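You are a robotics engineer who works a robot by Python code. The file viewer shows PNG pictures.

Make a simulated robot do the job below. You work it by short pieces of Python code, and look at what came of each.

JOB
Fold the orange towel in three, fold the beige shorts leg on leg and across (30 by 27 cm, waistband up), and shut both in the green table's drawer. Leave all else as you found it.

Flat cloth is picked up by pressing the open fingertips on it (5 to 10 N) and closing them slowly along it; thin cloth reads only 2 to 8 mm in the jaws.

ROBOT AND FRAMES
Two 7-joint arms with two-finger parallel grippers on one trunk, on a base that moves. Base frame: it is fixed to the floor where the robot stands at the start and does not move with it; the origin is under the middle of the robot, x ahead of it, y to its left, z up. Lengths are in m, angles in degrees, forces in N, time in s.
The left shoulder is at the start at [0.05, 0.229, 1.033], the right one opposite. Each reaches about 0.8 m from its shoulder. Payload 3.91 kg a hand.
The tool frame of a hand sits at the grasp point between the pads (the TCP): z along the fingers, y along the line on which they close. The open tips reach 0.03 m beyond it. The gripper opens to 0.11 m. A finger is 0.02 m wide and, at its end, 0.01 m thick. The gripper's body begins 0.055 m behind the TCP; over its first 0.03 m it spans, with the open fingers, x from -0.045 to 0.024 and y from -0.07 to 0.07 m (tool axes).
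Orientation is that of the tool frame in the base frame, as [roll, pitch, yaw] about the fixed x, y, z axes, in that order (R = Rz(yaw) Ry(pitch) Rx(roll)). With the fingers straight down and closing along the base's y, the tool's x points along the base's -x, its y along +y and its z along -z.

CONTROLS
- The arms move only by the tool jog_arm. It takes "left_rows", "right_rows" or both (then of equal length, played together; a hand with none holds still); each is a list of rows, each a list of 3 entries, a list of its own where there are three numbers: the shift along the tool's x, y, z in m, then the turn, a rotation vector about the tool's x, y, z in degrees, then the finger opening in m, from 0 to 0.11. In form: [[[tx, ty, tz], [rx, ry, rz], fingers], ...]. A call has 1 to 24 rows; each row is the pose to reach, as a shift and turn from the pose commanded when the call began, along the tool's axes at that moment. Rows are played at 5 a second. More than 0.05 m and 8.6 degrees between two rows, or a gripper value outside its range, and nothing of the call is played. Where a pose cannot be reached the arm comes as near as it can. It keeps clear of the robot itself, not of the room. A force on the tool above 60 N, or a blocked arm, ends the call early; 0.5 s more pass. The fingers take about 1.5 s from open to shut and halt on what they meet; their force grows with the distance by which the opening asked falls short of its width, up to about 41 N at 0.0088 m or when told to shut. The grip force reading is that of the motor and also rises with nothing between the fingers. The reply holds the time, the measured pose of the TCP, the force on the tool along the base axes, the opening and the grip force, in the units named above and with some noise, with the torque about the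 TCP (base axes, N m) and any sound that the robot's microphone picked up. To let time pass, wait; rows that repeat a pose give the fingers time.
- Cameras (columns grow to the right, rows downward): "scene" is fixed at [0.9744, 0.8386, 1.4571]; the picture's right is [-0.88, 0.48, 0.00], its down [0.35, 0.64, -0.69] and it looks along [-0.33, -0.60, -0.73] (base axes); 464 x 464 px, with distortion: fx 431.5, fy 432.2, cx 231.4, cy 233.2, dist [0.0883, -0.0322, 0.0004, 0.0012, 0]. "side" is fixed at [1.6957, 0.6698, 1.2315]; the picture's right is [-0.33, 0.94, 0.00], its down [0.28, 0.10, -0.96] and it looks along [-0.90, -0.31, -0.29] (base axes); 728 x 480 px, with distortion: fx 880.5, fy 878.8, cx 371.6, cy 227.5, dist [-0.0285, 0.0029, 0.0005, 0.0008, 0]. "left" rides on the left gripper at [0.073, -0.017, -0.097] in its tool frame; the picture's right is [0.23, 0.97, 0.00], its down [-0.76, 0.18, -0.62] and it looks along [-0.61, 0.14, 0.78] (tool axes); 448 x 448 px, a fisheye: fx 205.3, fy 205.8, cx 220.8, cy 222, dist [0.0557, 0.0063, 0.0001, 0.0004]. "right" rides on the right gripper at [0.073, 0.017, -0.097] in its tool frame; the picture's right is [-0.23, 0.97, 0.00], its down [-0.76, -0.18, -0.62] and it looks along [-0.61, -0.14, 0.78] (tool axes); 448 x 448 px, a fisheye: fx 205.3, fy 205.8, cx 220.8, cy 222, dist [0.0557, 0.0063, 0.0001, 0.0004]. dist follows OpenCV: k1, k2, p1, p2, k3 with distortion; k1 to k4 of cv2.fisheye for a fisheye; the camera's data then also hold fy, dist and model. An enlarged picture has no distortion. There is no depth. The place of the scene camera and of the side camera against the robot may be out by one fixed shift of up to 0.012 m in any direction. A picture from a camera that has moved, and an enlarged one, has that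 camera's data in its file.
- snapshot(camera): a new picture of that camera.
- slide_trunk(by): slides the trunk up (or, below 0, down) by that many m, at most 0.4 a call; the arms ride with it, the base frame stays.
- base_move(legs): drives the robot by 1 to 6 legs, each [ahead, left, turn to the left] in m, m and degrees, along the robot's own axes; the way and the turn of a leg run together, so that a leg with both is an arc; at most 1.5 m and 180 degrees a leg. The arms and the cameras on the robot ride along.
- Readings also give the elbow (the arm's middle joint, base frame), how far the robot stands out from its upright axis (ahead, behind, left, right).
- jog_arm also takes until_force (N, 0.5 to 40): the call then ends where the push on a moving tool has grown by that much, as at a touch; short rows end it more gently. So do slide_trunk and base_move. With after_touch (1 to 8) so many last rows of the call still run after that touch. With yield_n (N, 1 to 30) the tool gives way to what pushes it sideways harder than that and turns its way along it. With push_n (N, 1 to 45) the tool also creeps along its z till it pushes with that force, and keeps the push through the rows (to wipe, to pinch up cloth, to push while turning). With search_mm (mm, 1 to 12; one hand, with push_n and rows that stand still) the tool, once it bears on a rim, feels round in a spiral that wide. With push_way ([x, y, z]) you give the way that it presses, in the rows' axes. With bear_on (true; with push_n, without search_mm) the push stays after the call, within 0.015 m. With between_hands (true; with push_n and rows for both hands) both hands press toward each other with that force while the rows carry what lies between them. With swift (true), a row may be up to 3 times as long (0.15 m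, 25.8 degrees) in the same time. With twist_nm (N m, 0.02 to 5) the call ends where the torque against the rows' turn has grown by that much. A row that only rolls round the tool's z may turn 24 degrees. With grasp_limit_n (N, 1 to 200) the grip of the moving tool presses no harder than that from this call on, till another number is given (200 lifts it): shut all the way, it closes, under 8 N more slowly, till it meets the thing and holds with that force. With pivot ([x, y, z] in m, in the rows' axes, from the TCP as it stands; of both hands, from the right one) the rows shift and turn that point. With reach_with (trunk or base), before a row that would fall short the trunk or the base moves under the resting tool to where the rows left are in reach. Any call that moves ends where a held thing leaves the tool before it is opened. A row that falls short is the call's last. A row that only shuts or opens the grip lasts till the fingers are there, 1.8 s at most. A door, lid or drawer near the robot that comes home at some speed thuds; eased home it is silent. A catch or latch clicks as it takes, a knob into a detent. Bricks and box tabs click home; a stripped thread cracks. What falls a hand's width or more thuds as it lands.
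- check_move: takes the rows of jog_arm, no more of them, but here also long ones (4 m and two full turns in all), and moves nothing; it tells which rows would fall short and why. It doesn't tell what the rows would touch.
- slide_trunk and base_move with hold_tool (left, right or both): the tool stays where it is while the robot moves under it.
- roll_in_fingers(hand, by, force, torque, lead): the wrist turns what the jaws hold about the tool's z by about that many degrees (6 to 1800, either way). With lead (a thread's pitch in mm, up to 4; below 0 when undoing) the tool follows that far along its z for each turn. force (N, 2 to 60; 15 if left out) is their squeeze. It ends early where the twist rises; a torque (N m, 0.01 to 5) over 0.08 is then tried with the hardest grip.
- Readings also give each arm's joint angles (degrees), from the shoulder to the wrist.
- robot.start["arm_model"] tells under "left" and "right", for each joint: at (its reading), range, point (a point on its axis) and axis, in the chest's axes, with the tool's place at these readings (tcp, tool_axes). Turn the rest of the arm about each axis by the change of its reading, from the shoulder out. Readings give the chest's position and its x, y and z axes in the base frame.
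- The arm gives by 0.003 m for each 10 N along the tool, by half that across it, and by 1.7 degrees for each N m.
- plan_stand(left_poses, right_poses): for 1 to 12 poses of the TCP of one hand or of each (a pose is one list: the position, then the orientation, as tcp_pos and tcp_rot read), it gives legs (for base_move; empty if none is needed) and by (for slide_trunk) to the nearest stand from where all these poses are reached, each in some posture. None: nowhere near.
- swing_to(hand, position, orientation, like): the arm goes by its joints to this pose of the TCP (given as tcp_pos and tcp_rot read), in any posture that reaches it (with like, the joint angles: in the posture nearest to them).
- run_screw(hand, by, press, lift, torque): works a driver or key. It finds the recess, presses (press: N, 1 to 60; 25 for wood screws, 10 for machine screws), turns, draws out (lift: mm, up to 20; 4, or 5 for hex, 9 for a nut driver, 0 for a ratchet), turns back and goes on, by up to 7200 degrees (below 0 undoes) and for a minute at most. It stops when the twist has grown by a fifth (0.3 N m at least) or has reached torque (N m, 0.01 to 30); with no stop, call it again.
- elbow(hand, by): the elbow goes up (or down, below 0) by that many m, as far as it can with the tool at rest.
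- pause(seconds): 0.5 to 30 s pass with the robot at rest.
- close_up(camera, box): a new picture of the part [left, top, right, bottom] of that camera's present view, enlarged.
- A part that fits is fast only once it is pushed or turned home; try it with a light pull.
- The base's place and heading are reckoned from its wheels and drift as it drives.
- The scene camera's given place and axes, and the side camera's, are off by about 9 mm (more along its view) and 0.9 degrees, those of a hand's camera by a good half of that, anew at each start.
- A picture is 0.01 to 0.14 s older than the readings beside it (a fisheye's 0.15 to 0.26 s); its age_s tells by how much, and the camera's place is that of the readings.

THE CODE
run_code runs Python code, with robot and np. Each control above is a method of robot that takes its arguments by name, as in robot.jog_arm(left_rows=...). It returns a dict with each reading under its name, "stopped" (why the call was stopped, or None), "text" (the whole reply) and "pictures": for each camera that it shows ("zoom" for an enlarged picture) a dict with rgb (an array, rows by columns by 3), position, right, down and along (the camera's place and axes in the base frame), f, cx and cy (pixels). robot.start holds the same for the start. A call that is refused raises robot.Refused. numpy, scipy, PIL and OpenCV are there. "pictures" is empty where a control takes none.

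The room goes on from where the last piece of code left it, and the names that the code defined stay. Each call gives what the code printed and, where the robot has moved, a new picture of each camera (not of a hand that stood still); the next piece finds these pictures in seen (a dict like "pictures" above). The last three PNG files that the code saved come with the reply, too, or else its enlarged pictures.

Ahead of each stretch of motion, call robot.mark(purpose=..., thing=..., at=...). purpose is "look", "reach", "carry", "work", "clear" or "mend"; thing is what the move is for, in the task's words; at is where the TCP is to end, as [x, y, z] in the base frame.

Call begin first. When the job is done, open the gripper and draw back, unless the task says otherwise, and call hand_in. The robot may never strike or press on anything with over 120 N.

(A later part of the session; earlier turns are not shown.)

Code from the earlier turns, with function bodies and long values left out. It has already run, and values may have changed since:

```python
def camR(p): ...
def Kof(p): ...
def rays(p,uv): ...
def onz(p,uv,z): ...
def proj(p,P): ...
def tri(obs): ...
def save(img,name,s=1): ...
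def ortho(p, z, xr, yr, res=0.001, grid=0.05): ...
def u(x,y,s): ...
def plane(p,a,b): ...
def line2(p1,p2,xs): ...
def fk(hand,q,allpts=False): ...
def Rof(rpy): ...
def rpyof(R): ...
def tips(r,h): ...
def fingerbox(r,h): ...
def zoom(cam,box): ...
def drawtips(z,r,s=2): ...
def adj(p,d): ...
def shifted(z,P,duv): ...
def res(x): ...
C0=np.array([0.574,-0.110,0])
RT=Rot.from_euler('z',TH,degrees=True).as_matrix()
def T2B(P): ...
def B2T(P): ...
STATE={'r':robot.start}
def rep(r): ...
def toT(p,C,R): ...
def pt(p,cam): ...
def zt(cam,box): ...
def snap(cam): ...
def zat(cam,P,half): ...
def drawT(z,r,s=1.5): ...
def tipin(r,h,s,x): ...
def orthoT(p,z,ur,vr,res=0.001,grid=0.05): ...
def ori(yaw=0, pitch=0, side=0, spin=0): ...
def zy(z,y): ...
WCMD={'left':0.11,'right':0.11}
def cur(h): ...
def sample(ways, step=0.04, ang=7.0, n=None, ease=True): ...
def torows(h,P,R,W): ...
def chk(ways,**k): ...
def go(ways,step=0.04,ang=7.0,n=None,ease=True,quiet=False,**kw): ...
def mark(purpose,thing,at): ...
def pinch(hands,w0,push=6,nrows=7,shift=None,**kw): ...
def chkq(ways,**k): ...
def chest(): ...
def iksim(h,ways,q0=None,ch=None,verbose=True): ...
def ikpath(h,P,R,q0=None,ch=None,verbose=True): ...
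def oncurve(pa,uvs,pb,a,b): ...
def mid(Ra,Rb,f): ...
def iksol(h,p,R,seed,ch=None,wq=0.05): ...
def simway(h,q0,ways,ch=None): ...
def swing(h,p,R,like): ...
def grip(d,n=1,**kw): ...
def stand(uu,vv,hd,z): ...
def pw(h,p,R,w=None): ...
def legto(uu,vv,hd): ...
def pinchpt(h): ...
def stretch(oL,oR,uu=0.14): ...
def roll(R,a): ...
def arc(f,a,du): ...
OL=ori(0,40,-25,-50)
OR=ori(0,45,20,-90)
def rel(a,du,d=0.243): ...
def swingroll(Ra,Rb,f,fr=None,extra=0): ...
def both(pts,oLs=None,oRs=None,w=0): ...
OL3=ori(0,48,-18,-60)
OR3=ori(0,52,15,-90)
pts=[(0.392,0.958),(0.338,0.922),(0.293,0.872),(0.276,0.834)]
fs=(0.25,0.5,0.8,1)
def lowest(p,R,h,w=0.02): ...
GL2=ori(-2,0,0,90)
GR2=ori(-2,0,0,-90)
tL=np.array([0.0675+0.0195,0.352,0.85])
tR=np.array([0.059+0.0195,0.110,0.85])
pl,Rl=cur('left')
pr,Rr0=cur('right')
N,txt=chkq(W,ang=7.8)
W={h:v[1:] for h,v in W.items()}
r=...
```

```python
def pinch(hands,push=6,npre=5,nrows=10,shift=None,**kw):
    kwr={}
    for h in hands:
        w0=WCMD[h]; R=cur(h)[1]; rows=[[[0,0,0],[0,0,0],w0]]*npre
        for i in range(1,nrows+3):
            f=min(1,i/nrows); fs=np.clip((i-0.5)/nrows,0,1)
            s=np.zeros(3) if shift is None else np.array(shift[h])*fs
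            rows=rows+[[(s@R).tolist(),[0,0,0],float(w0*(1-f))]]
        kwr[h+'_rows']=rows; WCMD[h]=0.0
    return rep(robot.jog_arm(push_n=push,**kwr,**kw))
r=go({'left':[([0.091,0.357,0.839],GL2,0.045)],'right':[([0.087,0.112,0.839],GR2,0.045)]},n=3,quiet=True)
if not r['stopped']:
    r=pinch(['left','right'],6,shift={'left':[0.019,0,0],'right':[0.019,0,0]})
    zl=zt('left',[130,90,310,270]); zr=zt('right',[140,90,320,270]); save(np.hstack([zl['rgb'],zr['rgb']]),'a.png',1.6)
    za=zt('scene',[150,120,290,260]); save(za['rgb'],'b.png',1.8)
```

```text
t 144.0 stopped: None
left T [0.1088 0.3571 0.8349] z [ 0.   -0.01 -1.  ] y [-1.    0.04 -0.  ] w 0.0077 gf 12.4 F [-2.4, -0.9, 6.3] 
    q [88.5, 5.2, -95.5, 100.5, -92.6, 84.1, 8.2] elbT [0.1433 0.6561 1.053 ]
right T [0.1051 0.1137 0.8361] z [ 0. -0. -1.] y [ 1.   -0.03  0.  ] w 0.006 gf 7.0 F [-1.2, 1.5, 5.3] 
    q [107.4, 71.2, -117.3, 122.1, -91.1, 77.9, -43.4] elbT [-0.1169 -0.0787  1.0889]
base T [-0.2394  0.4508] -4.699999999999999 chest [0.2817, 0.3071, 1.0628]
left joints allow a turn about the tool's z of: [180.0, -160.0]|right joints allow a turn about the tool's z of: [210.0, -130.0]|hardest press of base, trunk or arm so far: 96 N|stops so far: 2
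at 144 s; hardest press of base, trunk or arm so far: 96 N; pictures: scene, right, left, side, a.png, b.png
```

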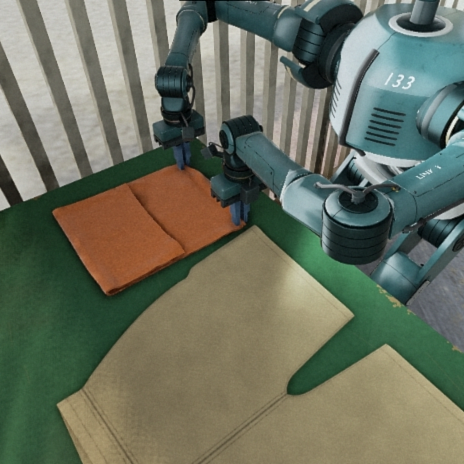

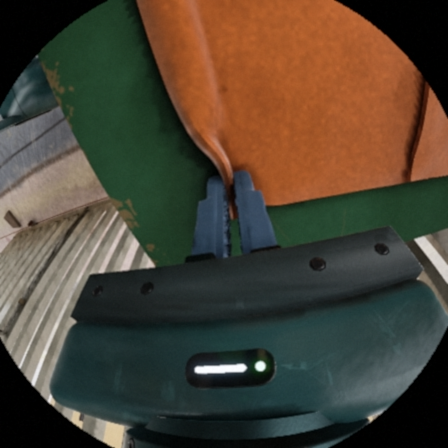

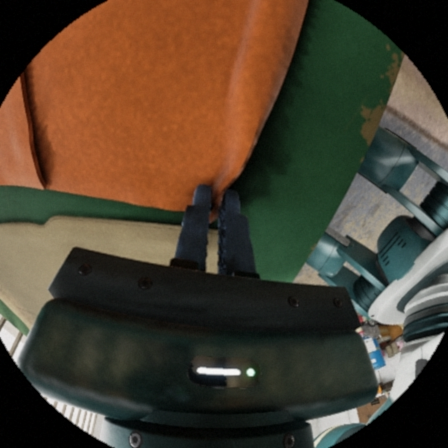

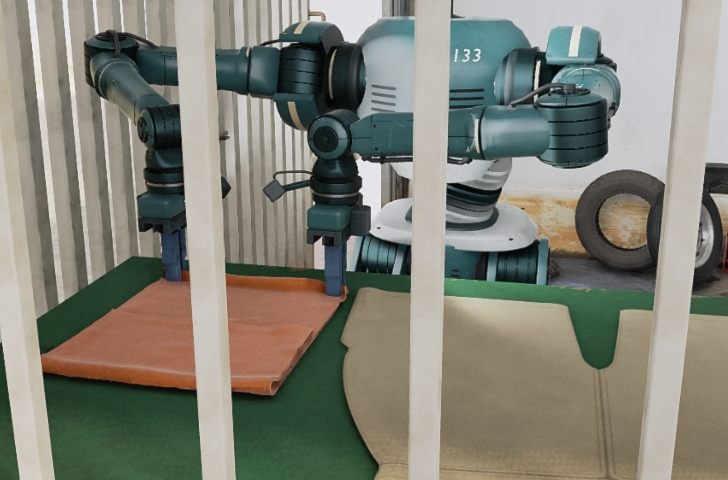

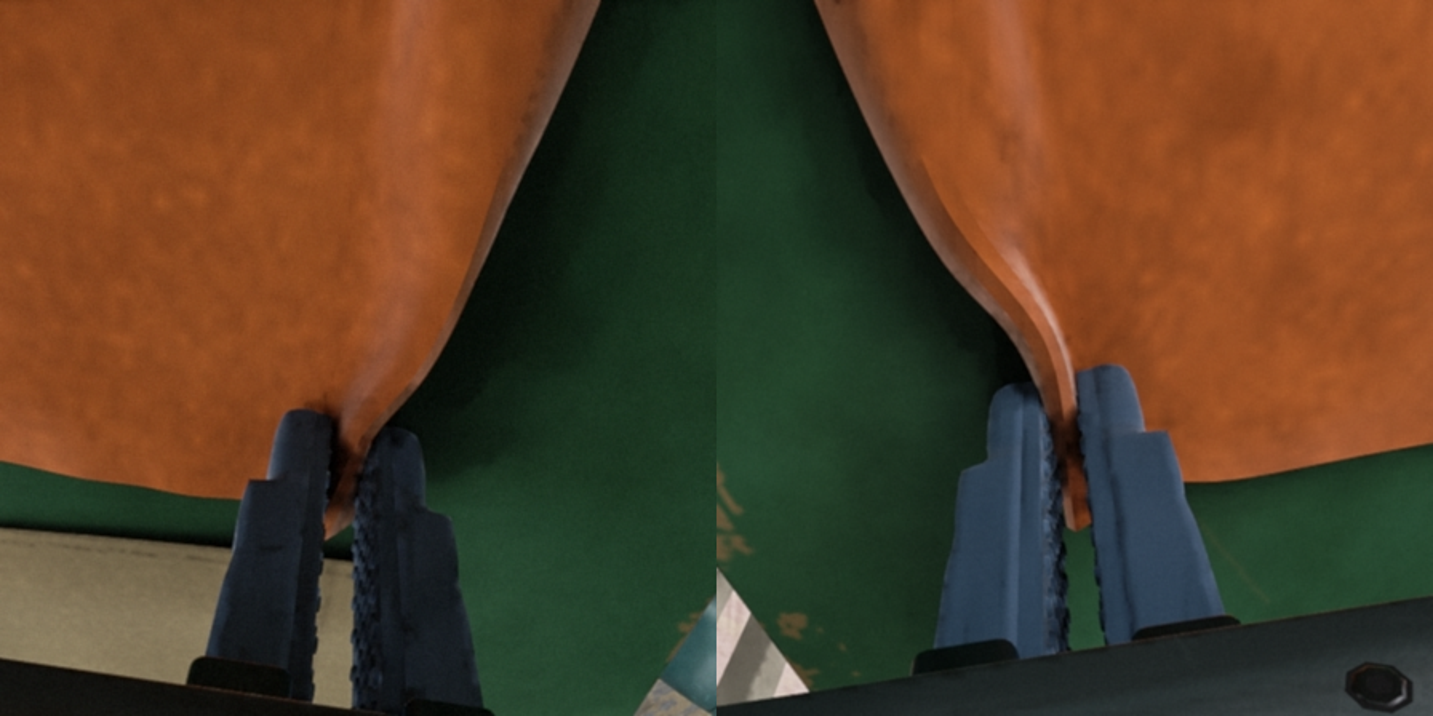

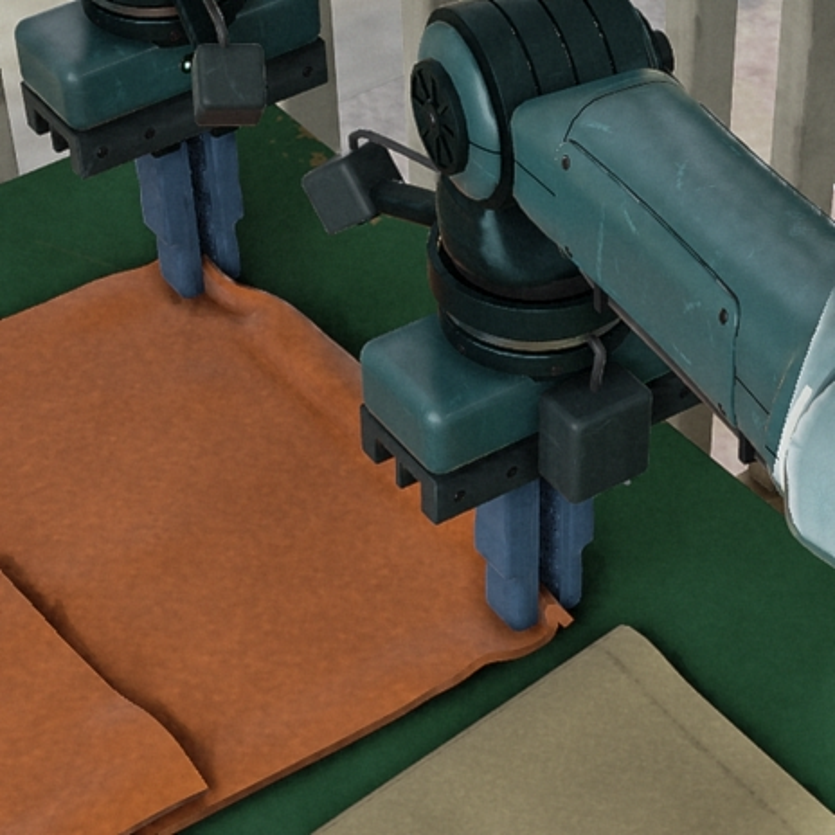

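```python
DP={'left':0.03,'right':0.03}
pts=[(0.112,0.822),(0.14,0.87),(0.205,0.916),(0.285,0.918),(0.348,0.88),(0.379,0.828)]
fs=(0,0.05,0.25,0.55,0.85,1)
W={'left':[pw('left',[p[0]+0.002,0.357-0.004*f,p[1]],ori(-2,10*f,-8*f,90),0) for p,f in zip(pts,fs)],
   'right':[pw('right',[p[0]-0.003,0.1137-0.004*f,p[1]],ori(-2,4*f,0,-90),0) for p,f in zip(pts,fs)]}
N,txt=chkq(W,step=0.025); print(N,txt)
if txt.startswith('every row'):
    mark('work','orange towel',W['right'][-1][0])
    r=go(W,step=0.025)
    zl=zt('left',[110,70,330,290]); zr=zt('right',[120,70,340,290]); save(np.hstack([zl['rgb'],zr['rgb']]),'a.png',1.6)
    zb=zt('side',[20,240,340,420]); save(zb['rgb'],'b.png',1.4)
    save(orthoT(snap('scene'),0.812,(0.1,0.55),(-0.05,0.5),0.0006),'c.png')
```

```text
17 every row is in reach
t 147.9 stopped: None
left T [0.3773 0.358  0.854 ] z [ 0.16 -0.14 -0.98] y [-0.99  0.03 -0.17] w 0.006 gf 5.5 F [-0.9, -0.7, 0.3] 
    q [87.7, -6.0, -90.6, 37.8, -92.9, 76.0, -43.6] elbT [0.1338 0.5958 1.05  ]
right T [0.3752 0.1081 0.8542] z [ 0.06 -0.   -1.  ] y [ 1.   -0.03  0.06] w 0.006 gf 7.1 F [-0.2, 0.9, 0.2] 
    q [94.6, 27.0, -107.4, 44.7, -77.1, 78.7, -76.6] elbT [0.0663 0.0702 1.079 ]
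base T [-0.2394  0.4508] -4.699999999999999 chest [0.2826, 0.3067, 1.0627]
left joints allow a turn about the tool's z of: [120.0, -210.0]|right joints allow a turn about the tool's z of: [250.0, -90.0]|hardest press of base, trunk or arm so far: 96 N|stops so far: 2
at 148 s; hardest press of base, trunk or arm so far: 96 N; pictures: scene, right, left, side, a.png, b.png, c.png
```

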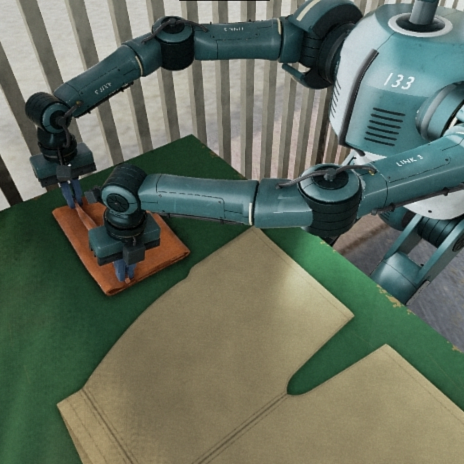

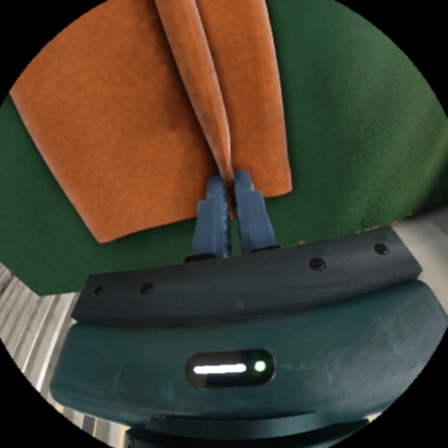

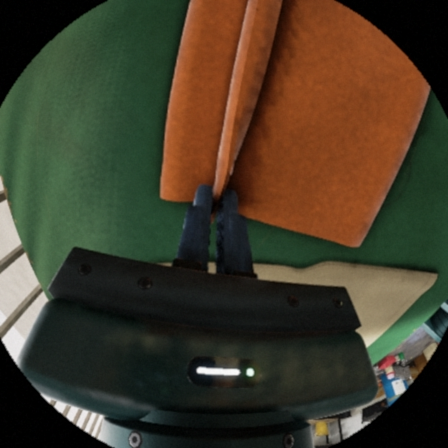

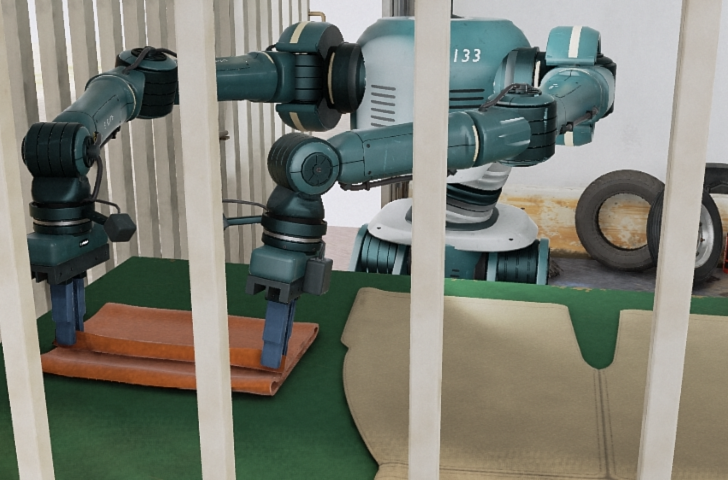

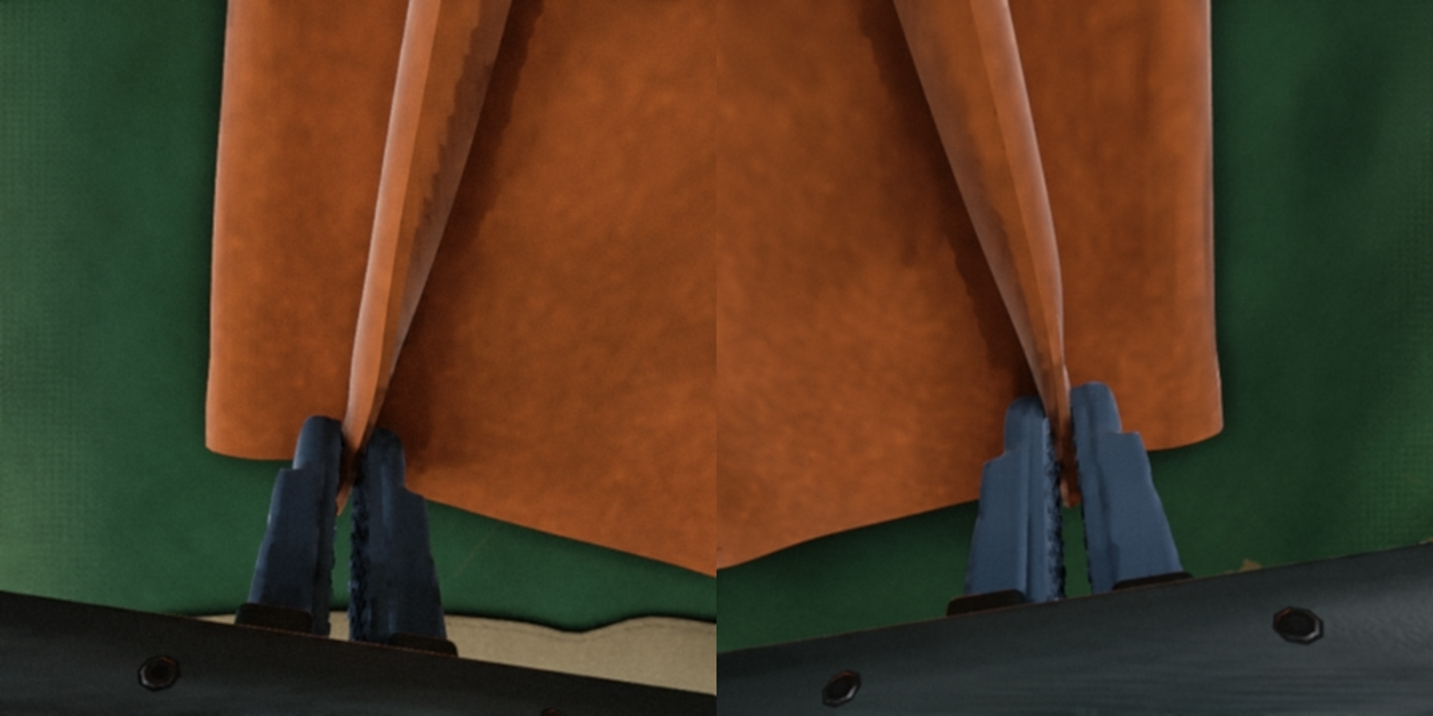

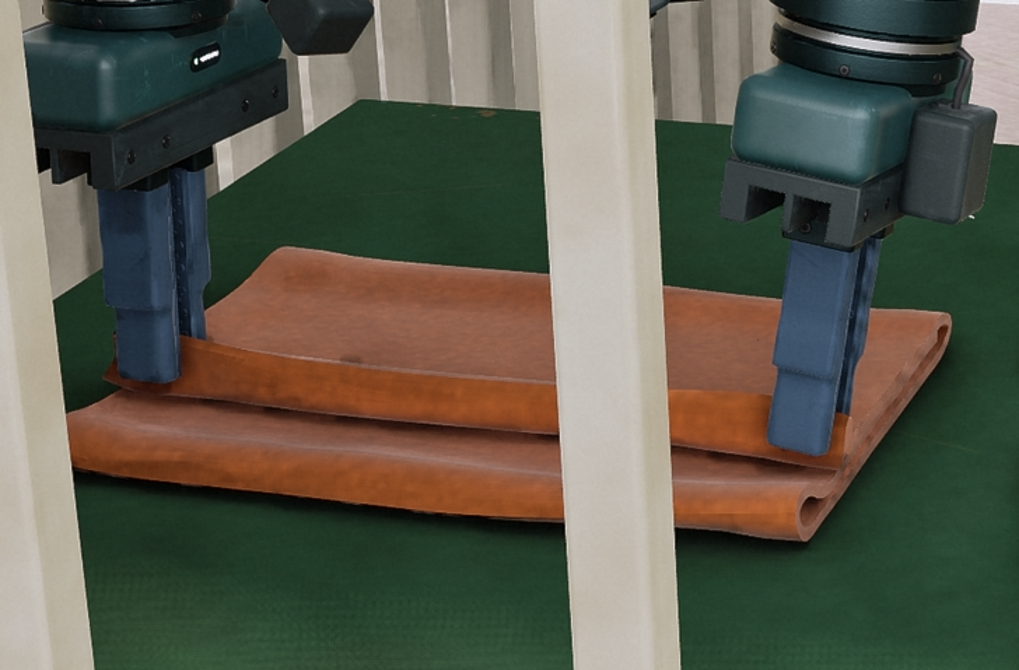

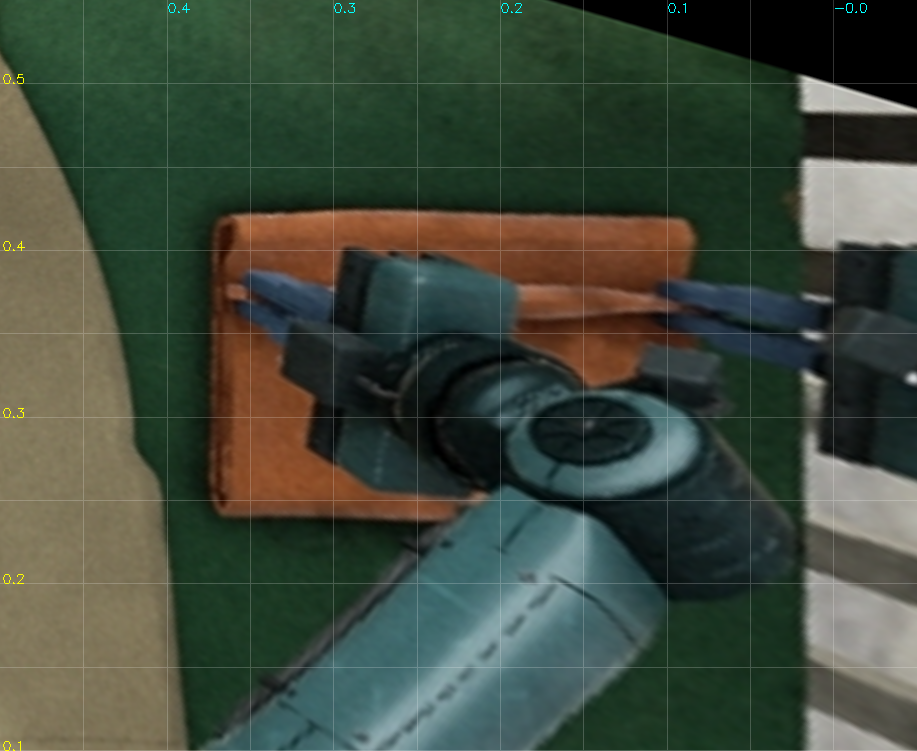

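```python
pl,Rl=cur('left'); pr,Rr0=cur('right')
W={'left':[(pl+[0.008,0,0],ori(-2,13,-8,90),0.012),(pl+[0.016,0,0.012],ori(-2,16,-8,90),0.035),(pl+[0.018,0,0.05],ori(-2,17,-8,90),0.045),(pl+[-0.01,0.02,0.10],ori(-2,15,-6,90),0.045)],
   'right':[(pr+[0.008,0,0],ori(-2,7,0,-90),0.012),(pr+[0.016,0,0.012],ori(-2,10,0,-90),0.035),(pr+[0.018,0,0.05],ori(-2,12,0,-90),0.045),(pr+[0.0,0.02,0.10],ori(-2,14,0,-90),0.045)]}
N,txt=chkq(W,step=0.015); print(N,txt)
if txt.startswith('every row'):
    mark('clear','orange towel',W['right'][-1][0])
    r=go(W,step=0.015)
    zb=zt('side',[20,240,340,420]); save(zb['rgb'],'a.png',1.4)
    za=zt('scene',[30,150,210,330]); save(za['rgb'],'b.png',2)
    zc=zt('scene',[30,360,134,464]); zd=zt('scene',[300,280,420,400]); save(np.hstack([zc['rgb'],zd['rgb']]),'c.png',1.7)
```

```text
10 every row is in reach
t 151.0 stopped: None
left T [0.3672 0.3784 0.9541] z [ 0.26 -0.11 -0.96] y [-0.96  0.04 -0.26] w 0.0449 gf 0.0 F [-1.0, -0.3, -0.2] 
    q [97.9, 2.2, -89.3, 54.0, -93.2, 81.7, -35.8] elbT [0.1393 0.6395 1.1059]
right T [0.3755 0.1281 0.9539] z [ 0.24 -0.01 -0.97] y [ 0.97 -0.04  0.24] w 0.0449 gf 0.0 F [0.3, -0.1, 0.1] 
    q [106.5, 32.9, -107.4, 60.3, -79.5, 76.7, -66.9] elbT [0.0409 0.0441 1.134 ]
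base T [-0.2394  0.4508] -4.699999999999999 chest [0.2827, 0.3065, 1.0631]
left joints allow a turn about the tool's z of: [130.0, -210.0]|right joints allow a turn about the tool's z of: [240.0, -100.0]|hardest press of base, trunk or arm so far: 96 N|stops so far: 2
at 151 s; hardest press of base, trunk or arm so far: 96 N; pictures: scene, right, left, side, a.png, b.png, c.png
```

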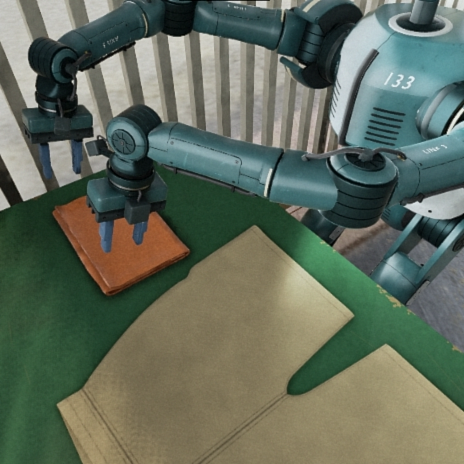

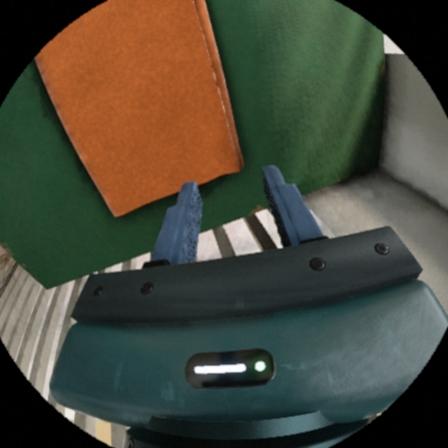

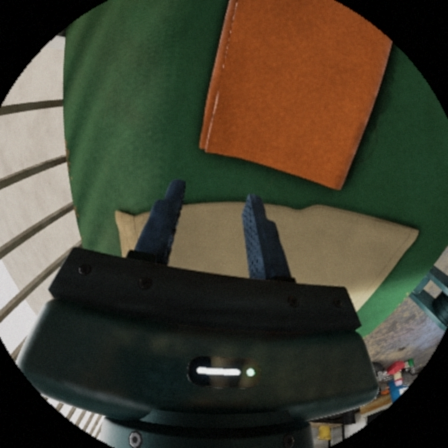

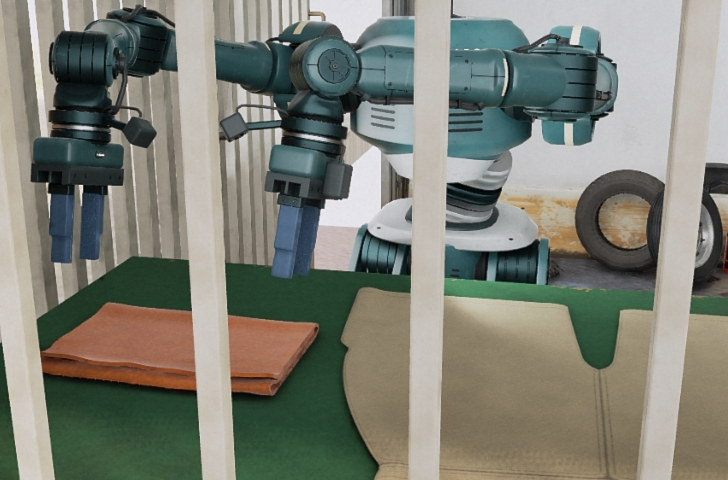

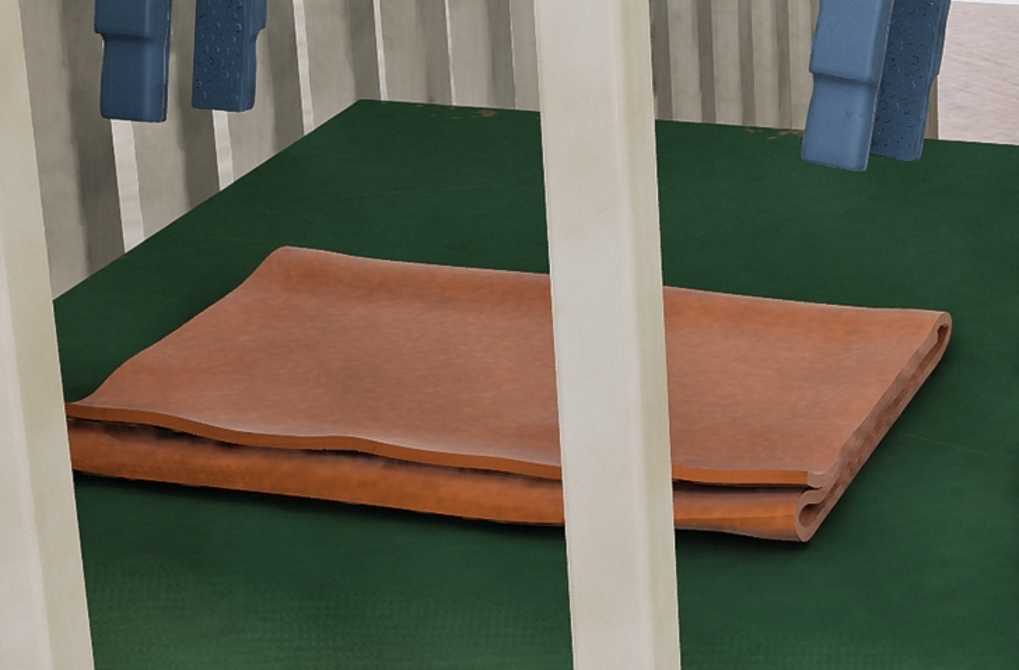

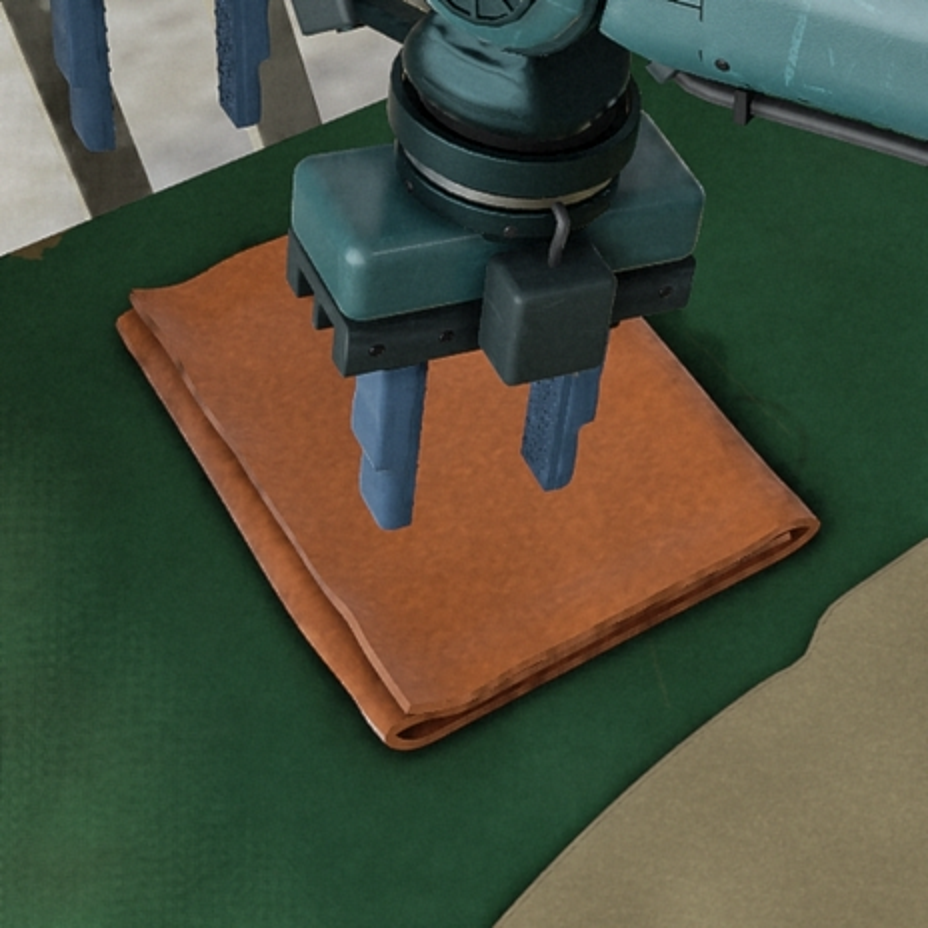

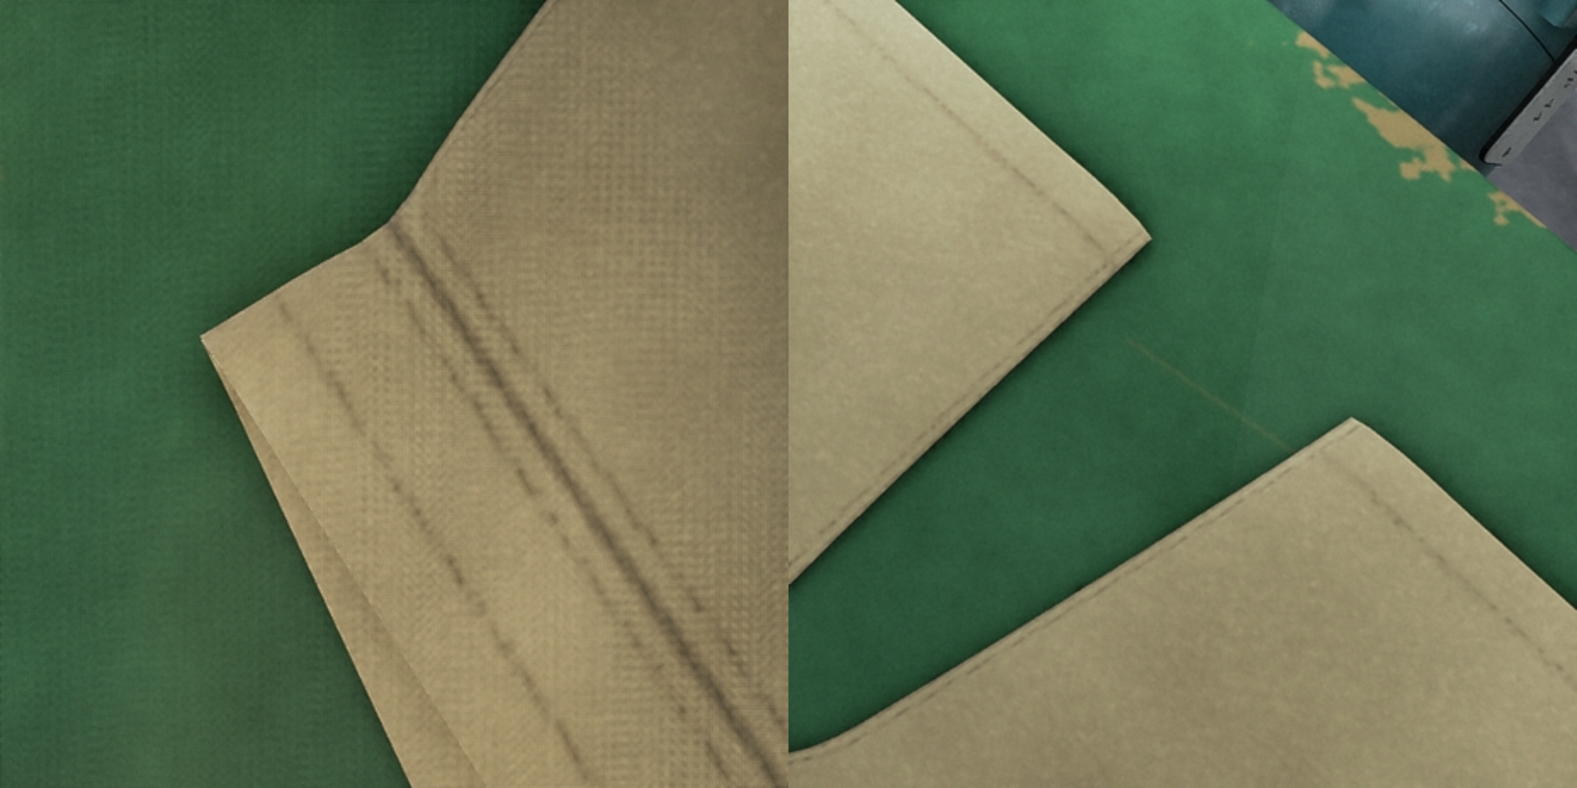

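```python
def lowpt(R):  # TCP offset so that the lowest fingertip edge's middle is at a given point
    s=1 if R[2,0]<0 else -1
    return R@np.array([0.01*s*(abs(R[2,0])>0.05),0,0.03])
def at(p,R,w=None): return (np.array(p,float)-lowpt(R),R,w)
ch0=stand(-0.165,0.72,0,1.015); ch1=stand(-0.165,0.53,0,1.015)
qL0=STATE['r']['left_joint angles']; qR0=STATE['r']['right_joint angles']
for az,pt_ in ((10,52),(15,52),(15,56)):
    RF=ori(az,pt_,0,180); print('right',az,pt_,lowest(*at([0.545,0.885,0.803],RF)[:2],'right',0.036))
    simway('right',qR0,[at([0.545,0.885,0.803],RF),at([0.535,0.79,0.93],RF)],ch0)
for sp in (0,180):
    print('left',sp)
    simway('left',qL0,[at([0.3,0.85,0.9],ori(0,0,0,(90+sp)/2)),at([0.115,0.996,0.803],ori(0,0,0,sp)),at([0.12,0.81,1.05],ori(0,0,-15,sp))],ch0)
# self-collision test of the end poses, carried over to the present stand
def carry(W,chA):
    c,Rch=chest(); M=Rch@chA[1].T
    return {h:[(c+M@(w[0]-chA[0]),M@w[1],w[2]) for w in v] for h,v in W.items()}
for sp,sd in ((0,-15),(0,-30),(180,-15),(180,-30)):
    W={'left':[at([0.25,0.70,0.95],ori(0,0,0,(90+sp)/2),0),at([0.12,0.62,1.05],ori(0,0,sd/2,sp),0),at([0.115,0.41,0.82],ori(0,0,sd,sp),0)],
       'right':[at([0.50,0.5,0.93],ori(0,35,0,-135),0),at([0.535,0.60,0.93],ori(10,50,0,180),0),at([0.545,0.53,0.82],ori(0,42,0,180),0)]}
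    print(sp,sd,chkq(carry(W,ch1)))
```

```text
right 10 52 {'body': np.float64(0.828), 'tip': np.float64(0.803), 'cam': np.float64(0.927)}
right q [  82.  -20.  -90.   31. -140.   47.   60.] worst 18.2 elbow [0.166 0.616 0.974] min v 0.348
right q [  94.   -2.  -84.   56. -131.   63.   55.] worst 0.0 elbow [0.194 0.521 1.036] min v 0.521
right 15 52 {'body': np.float64(0.828), 'tip': np.float64(0.803), 'cam': np.float64(0.927)}
right q [  82.  -20.  -90.   29. -135.   43.   53.] worst 11.6 elbow [0.167 0.616 0.975] min v 0.35
right q [  94.    1.  -84.   57. -127.   59.   50.] worst 0.0 elbow [0.194 0.508 1.038] min v 0.508
right 15 56 {'body': np.float64(0.822), 'tip': np.float64(0.803), 'cam': np.float64(0.923)}
right q [  81.  -20.  -91.   30. -142.   42.   58.] worst 5.9 elbow [0.166 0.616 0.969] min v 0.347
right q [  93.    2.  -85.   62. -133.   58.   55.] worst 0.0 elbow [0.195 0.497 1.031] min v 0.497
left 0
left q [101.  34. -86.  96. -80.  99. -72.] worst 0.0 elbow [0.149 1.105 1.068] min v 0.977
left q [  90.   80.  -88.  141.  -87.   92. -119.] worst 4.9 elbow [-0.04   1.251  1.016] min v 1.136
left q [118.  41. -69. 117. -50.  97. -91.] worst 3.8 elbow [0.098 1.139 1.137] min v 1.139
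left 180
left q [103.  34. -88.  96. -78.  98.  18.] worst 0.0 elbow [0.147 1.105 1.075] min v 0.979
left q [ 96.  80. -94. 141. -87.  90.  61.] worst 4.8 elbow [-0.041  1.251  1.021] min v 1.137
left q [122.  42. -73. 117. -48.  95.  87.] worst 3.7 elbow [0.087 1.143 1.148] min v 1.143
0 -15 (27, 'every row is in reach')
0 -30 (28, 'every row is in reach')
180 -15 (27, 'every row is in reach')
180 -30 (28, 'every row is in reach')
at 151 s; hardest press of base, trunk or arm so far: 96 N; pictures: scene, side
```

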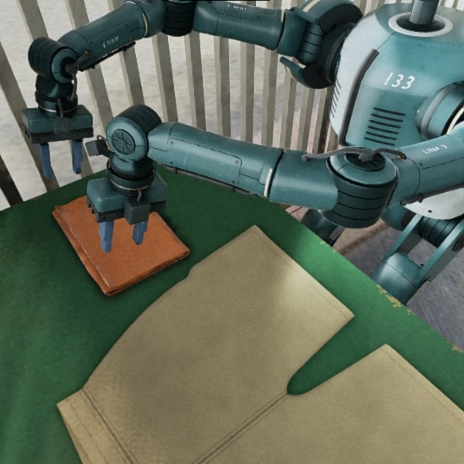

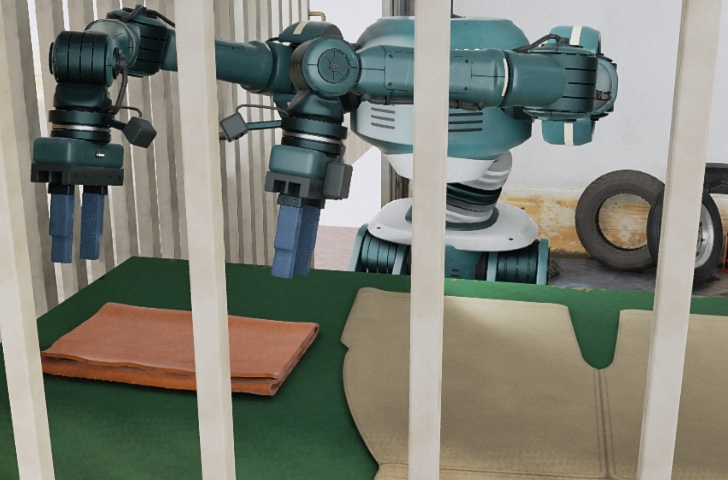

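```python
ch0=stand(-0.18,0.70,12,1.015); ch1=stand(-0.18,0.49,12,1.015)
for az,pt_ in ((10,50),(15,48)):
    RF=ori(az,pt_,0,180); print('right',az,pt_,lowest(*at([0.545,0.885,0.803],RF)[:2],'right',0.036))
    simway('right',qR0,[at([0.545,0.885,0.803],RF),at([0.535,0.79,0.93],RF)],ch0)
simway('left',qL0,[at([0.3,0.85,0.9],ori(0,0,0,45)),at([0.115,0.996,0.803],ori(0,0,0,0)),at([0.12,0.81,1.05],ori(0,0,-15,0))],ch0)
W={'left':[at([0.3,0.85,0.9],ori(0,0,0,45),0),at([0.115,0.996,0.803],ori(0,0,0,0),0),at([0.12,0.81,1.05],ori(0,0,-10,0),0)],
   'right':[at([0.50,0.6,0.9],ori(5,35,0,-135),0),at([0.545,0.885,0.803],ori(12,50,0,180),0),at([0.535,0.79,0.93],ori(12,50,0,180),0)]}
print(chkq(carry(W,ch0)))
for sp,sd in ((0,-10),(0,-25),(180,-10)):
    W={'left':[at([0.25,0.70,0.95],ori(0,0,0,(90+sp)/2),0),at([0.12,0.60,1.05],ori(0,0,-10,sp),0),at([0.115,0.47,0.96],ori(0,0,sd,sp),0),at([0.115,0.41,0.82],ori(0,0,sd,sp),0)],
       'right':[at([0.50,0.5,0.93],ori(0,35,0,-135),0),at([0.535,0.58,0.93],ori(12,50,0,180),0),at([0.54,0.55,0.89],ori(5,48,0,180),0),at([0.545,0.53,0.82],ori(0,46,0,180),0)]}
    print(sp,sd,chkq(carry(W,ch1)))
```

```text
right 10 50 {'body': np.float64(0.831), 'tip': np.float64(0.803), 'cam': np.float64(0.929)}
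right q [  90.  -13. -114.   29. -114.   47.   64.] worst 0.0 elbow [0.189 0.635 1.005] min v 0.399
right q [ 108.   10. -111.   64. -111.   56.   68.] worst 0.0 elbow [0.213 0.51  1.106] min v 0.51
right 15 48 {'body': np.float64(0.834), 'tip': np.float64(0.803), 'cam': np.float64(0.931)}
right q [  90.  -11. -114.   30. -108.   44.   57.] worst 0.0 elbow [0.194 0.625 1.01 ] min v 0.401
right q [ 109.   12. -111.   63. -106.   53.   60.] worst 0.0 elbow [0.212 0.503 1.108] min v 0.503
left q [100.  17. -86.  79. -82.  99. -84.] worst 0.0 elbow [0.097 1.066 1.071] min v 1.006
left q [  90.   63.  -89.  129.  -89.   91. -126.] worst 0.0 elbow [-0.076  1.228  1.016] min v 1.103
left q [ 115.   31.  -70.  107.  -53.   98. -104.] worst 0.0 elbow [0.033 1.126 1.138] min v 1.126
(33, 'every row is in reach')
0 -10 (25, 'every row is in reach')
0 -25 (25, 'every row is in reach')
180 -10 (25, 'every row is in reach')
at 151 s; hardest press of base, trunk or arm so far: 96 N; pictures: scene, side
```

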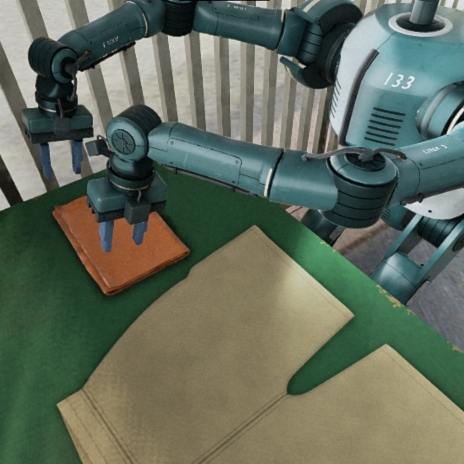

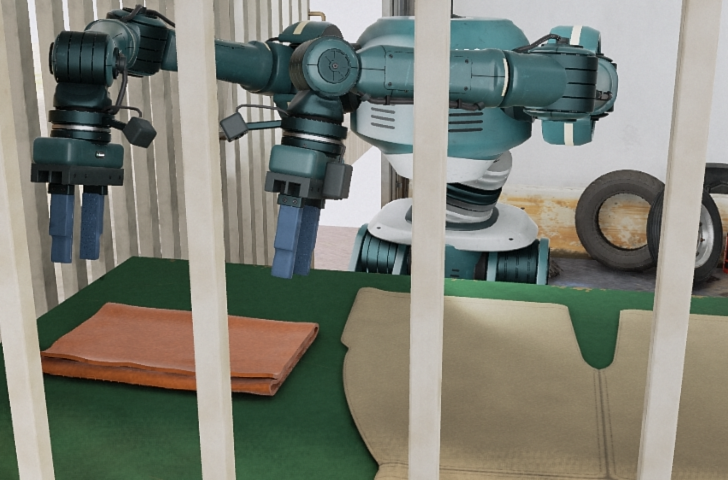

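```python
mark('reach','beige shorts',[0.53,0.885,0.83])
r=robot.slide_trunk(by=-0.047); STATE['r']=r; print(r['stopped'],r['chest position'])
if not r['stopped']:
    print(legto(-0.18,0.70,12))
    r=rep(robot.base_move(legs=[legto(-0.18,0.70,12)]))
    zs=[zat('scene',B2T(tips(r,'right').mean(0)),45),zat('side',B2T(tips(r,'right').mean(0)),40)]
    save(drawT(zs[0],r,1.5),'a.png'); save(drawT(zs[1],r,1),'b.png')
    zl=snap('left'); save(orthoT(zl,0.806,(0.0,0.7),(0.3,1.1),0.0008),'c.png')
```

```text
None [0.2825, 0.3067, 1.0153]
[0.07547455838263914, 0.24579707785246954, 16.7]
t 159.9 stopped: stopped in leg 1: the robot was blocked (no touch is felt); the commanded pose is now the measured one
left T [0.4201 0.7006 0.9072] z [ 0.28 -0.05 -0.96] y [-0.95 -0.18 -0.26] w 0.0449 gf 0.1 F [-1.1, -0.6, -0.1] 
    q [97.9, 2.1, -89.1, 53.8, -93.3, 81.9, -35.9] elbT [0.1401 0.9046 1.0579]
right T [0.4827 0.4587 0.9072] z [ 0.24  0.05 -0.97] y [0.95 0.18 0.24] w 0.0449 gf 0.0 F [0.3, 0.0, 0.0] 
    q [106.6, 32.9, -107.5, 60.4, -79.4, 76.8, -66.9] elbT [0.1758 0.302  1.0871]
base T [-0.1844  0.6412] 7.8999999999999995 chest [0.3101, 0.499, 1.0152]
the trunk leant on something, up to 29 N|hardest press of base, trunk or arm so far: 96 N|stops so far: 3|stopped in leg 1: the robot was blocked (no touch is felt); the commanded pose is now the measured one
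at 160 s; hardest press of base, trunk or arm so far: 96 N; pictures: scene, right, left, side, a.png, b.png, c.png
```

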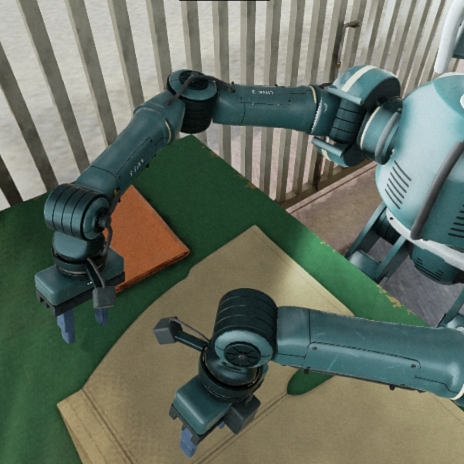

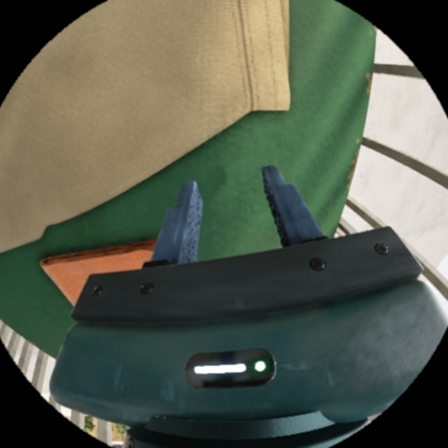

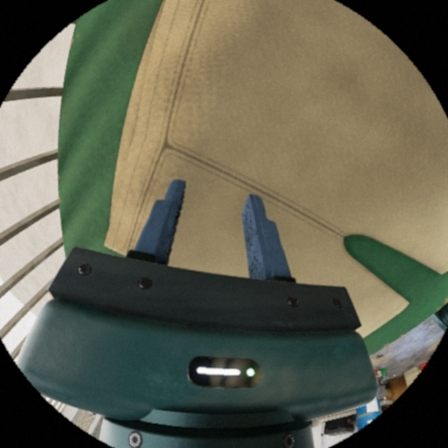

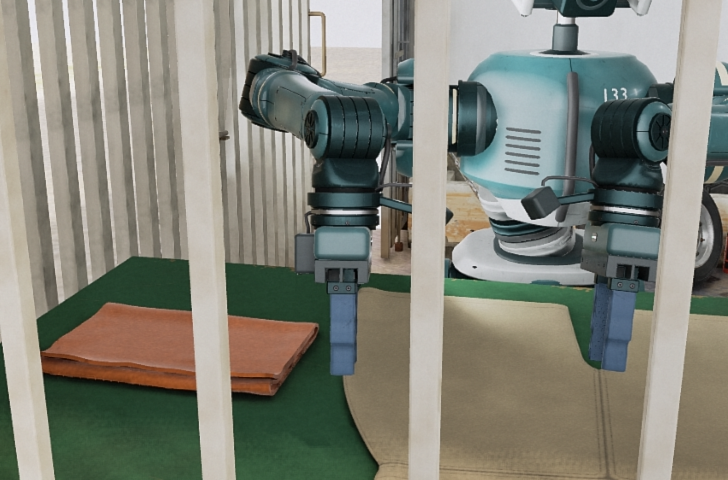

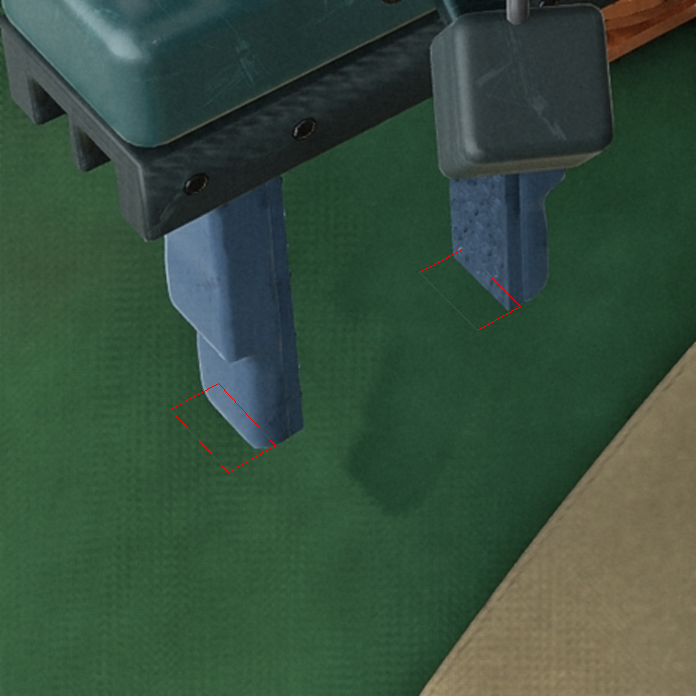

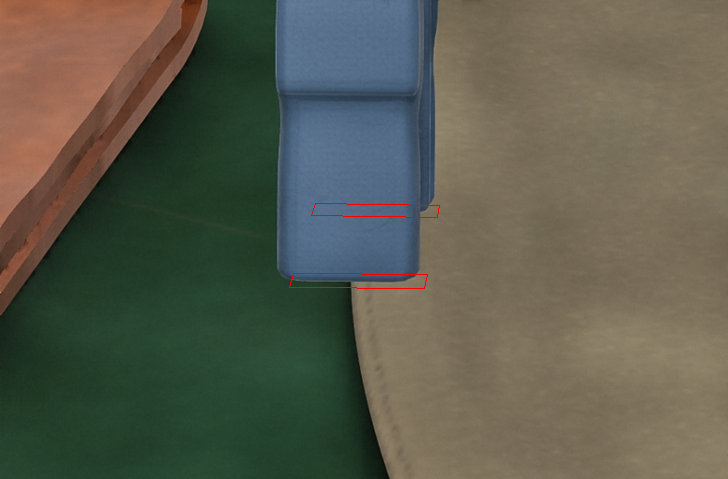

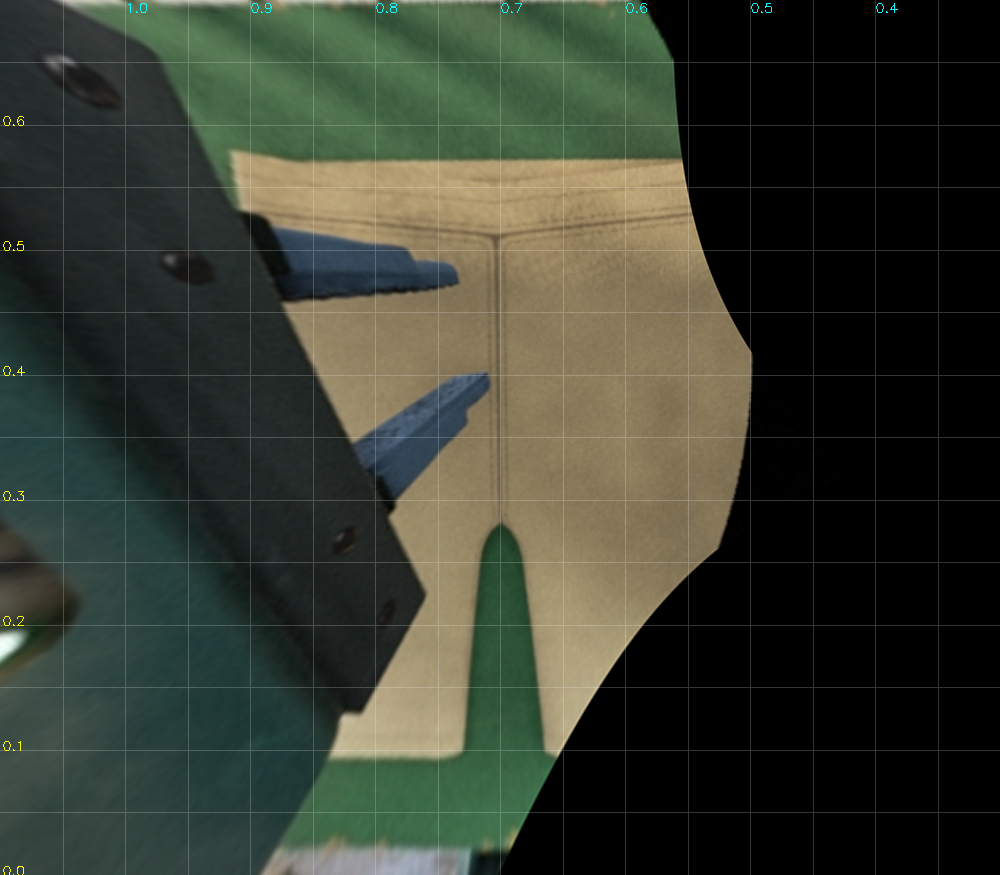

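```python
C0=C0+RT@np.array([0.007,0.0015,0])
b=STATE['r']['robot x, y, heading']; print(B2T([b[0],b[1],0]))
ch0=stand(-0.216,0.74,8,1.015)
for az,pt_ in ((15,54),(12,56)):
    RF=ori(az,pt_,0,180); simway('right',STATE['r']['right_joint angles'],[at([0.54,0.883,0.803],RF)],ch0)
mark('mend','beige shorts',[0.53,0.885,0.83])
print(legto(-0.216,0.74,8))
r=rep(robot.base_move(legs=[legto(-0.216,0.74,8)]))
zl=snap('left'); zr=snap('right'); save(np.hstack([orthoT(zl,0.806,(0.0,0.7),(0.5,1.1),0.001),orthoT(zr,0.806,(0.0,0.7),(0.4,1.0),0.001)]),'c.png')
```

```text
[-0.1914  0.6397  0.    ]
right q [  87.  -13. -113.   25. -113.   36.   54.] worst 0.0 elbow [0.148 0.647 0.994] min v 0.414
right q [  87.  -13. -112.   26. -120.   38.   62.] worst 0.0 elbow [0.147 0.649 0.991] min v 0.413
[-0.01047845412027649, 0.10270595008387297, 0.10000000000000053]
t 161.7 stopped: None
left T [0.3885 0.8028 0.9071] z [ 0.28 -0.05 -0.96] y [-0.95 -0.18 -0.26] w 0.0449 gf 0.0 F [-1.1, -0.9, 0.1] 
    q [97.9, 2.1, -89.1, 53.8, -93.3, 81.9, -35.9] elbT [0.107  1.0063 1.0581]
right T [0.4522 0.5611 0.9071] z [ 0.24  0.05 -0.97] y [0.95 0.18 0.24] w 0.0449 gf 0.0 F [0.0, -0.2, 0.0] 
    q [106.6, 32.9, -107.5, 60.4, -79.4, 76.8, -66.9] elbT [0.1459 0.4034 1.0869]
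base T [-0.216   0.7394] 8.100000000000001 chest [0.2731, 0.5969, 1.0155]
hardest press of base, trunk or arm so far: 96 N|stops so far: 3
at 162 s; hardest press of base, trunk or arm so far: 96 N; pictures: scene, right, left, side, c.png
```

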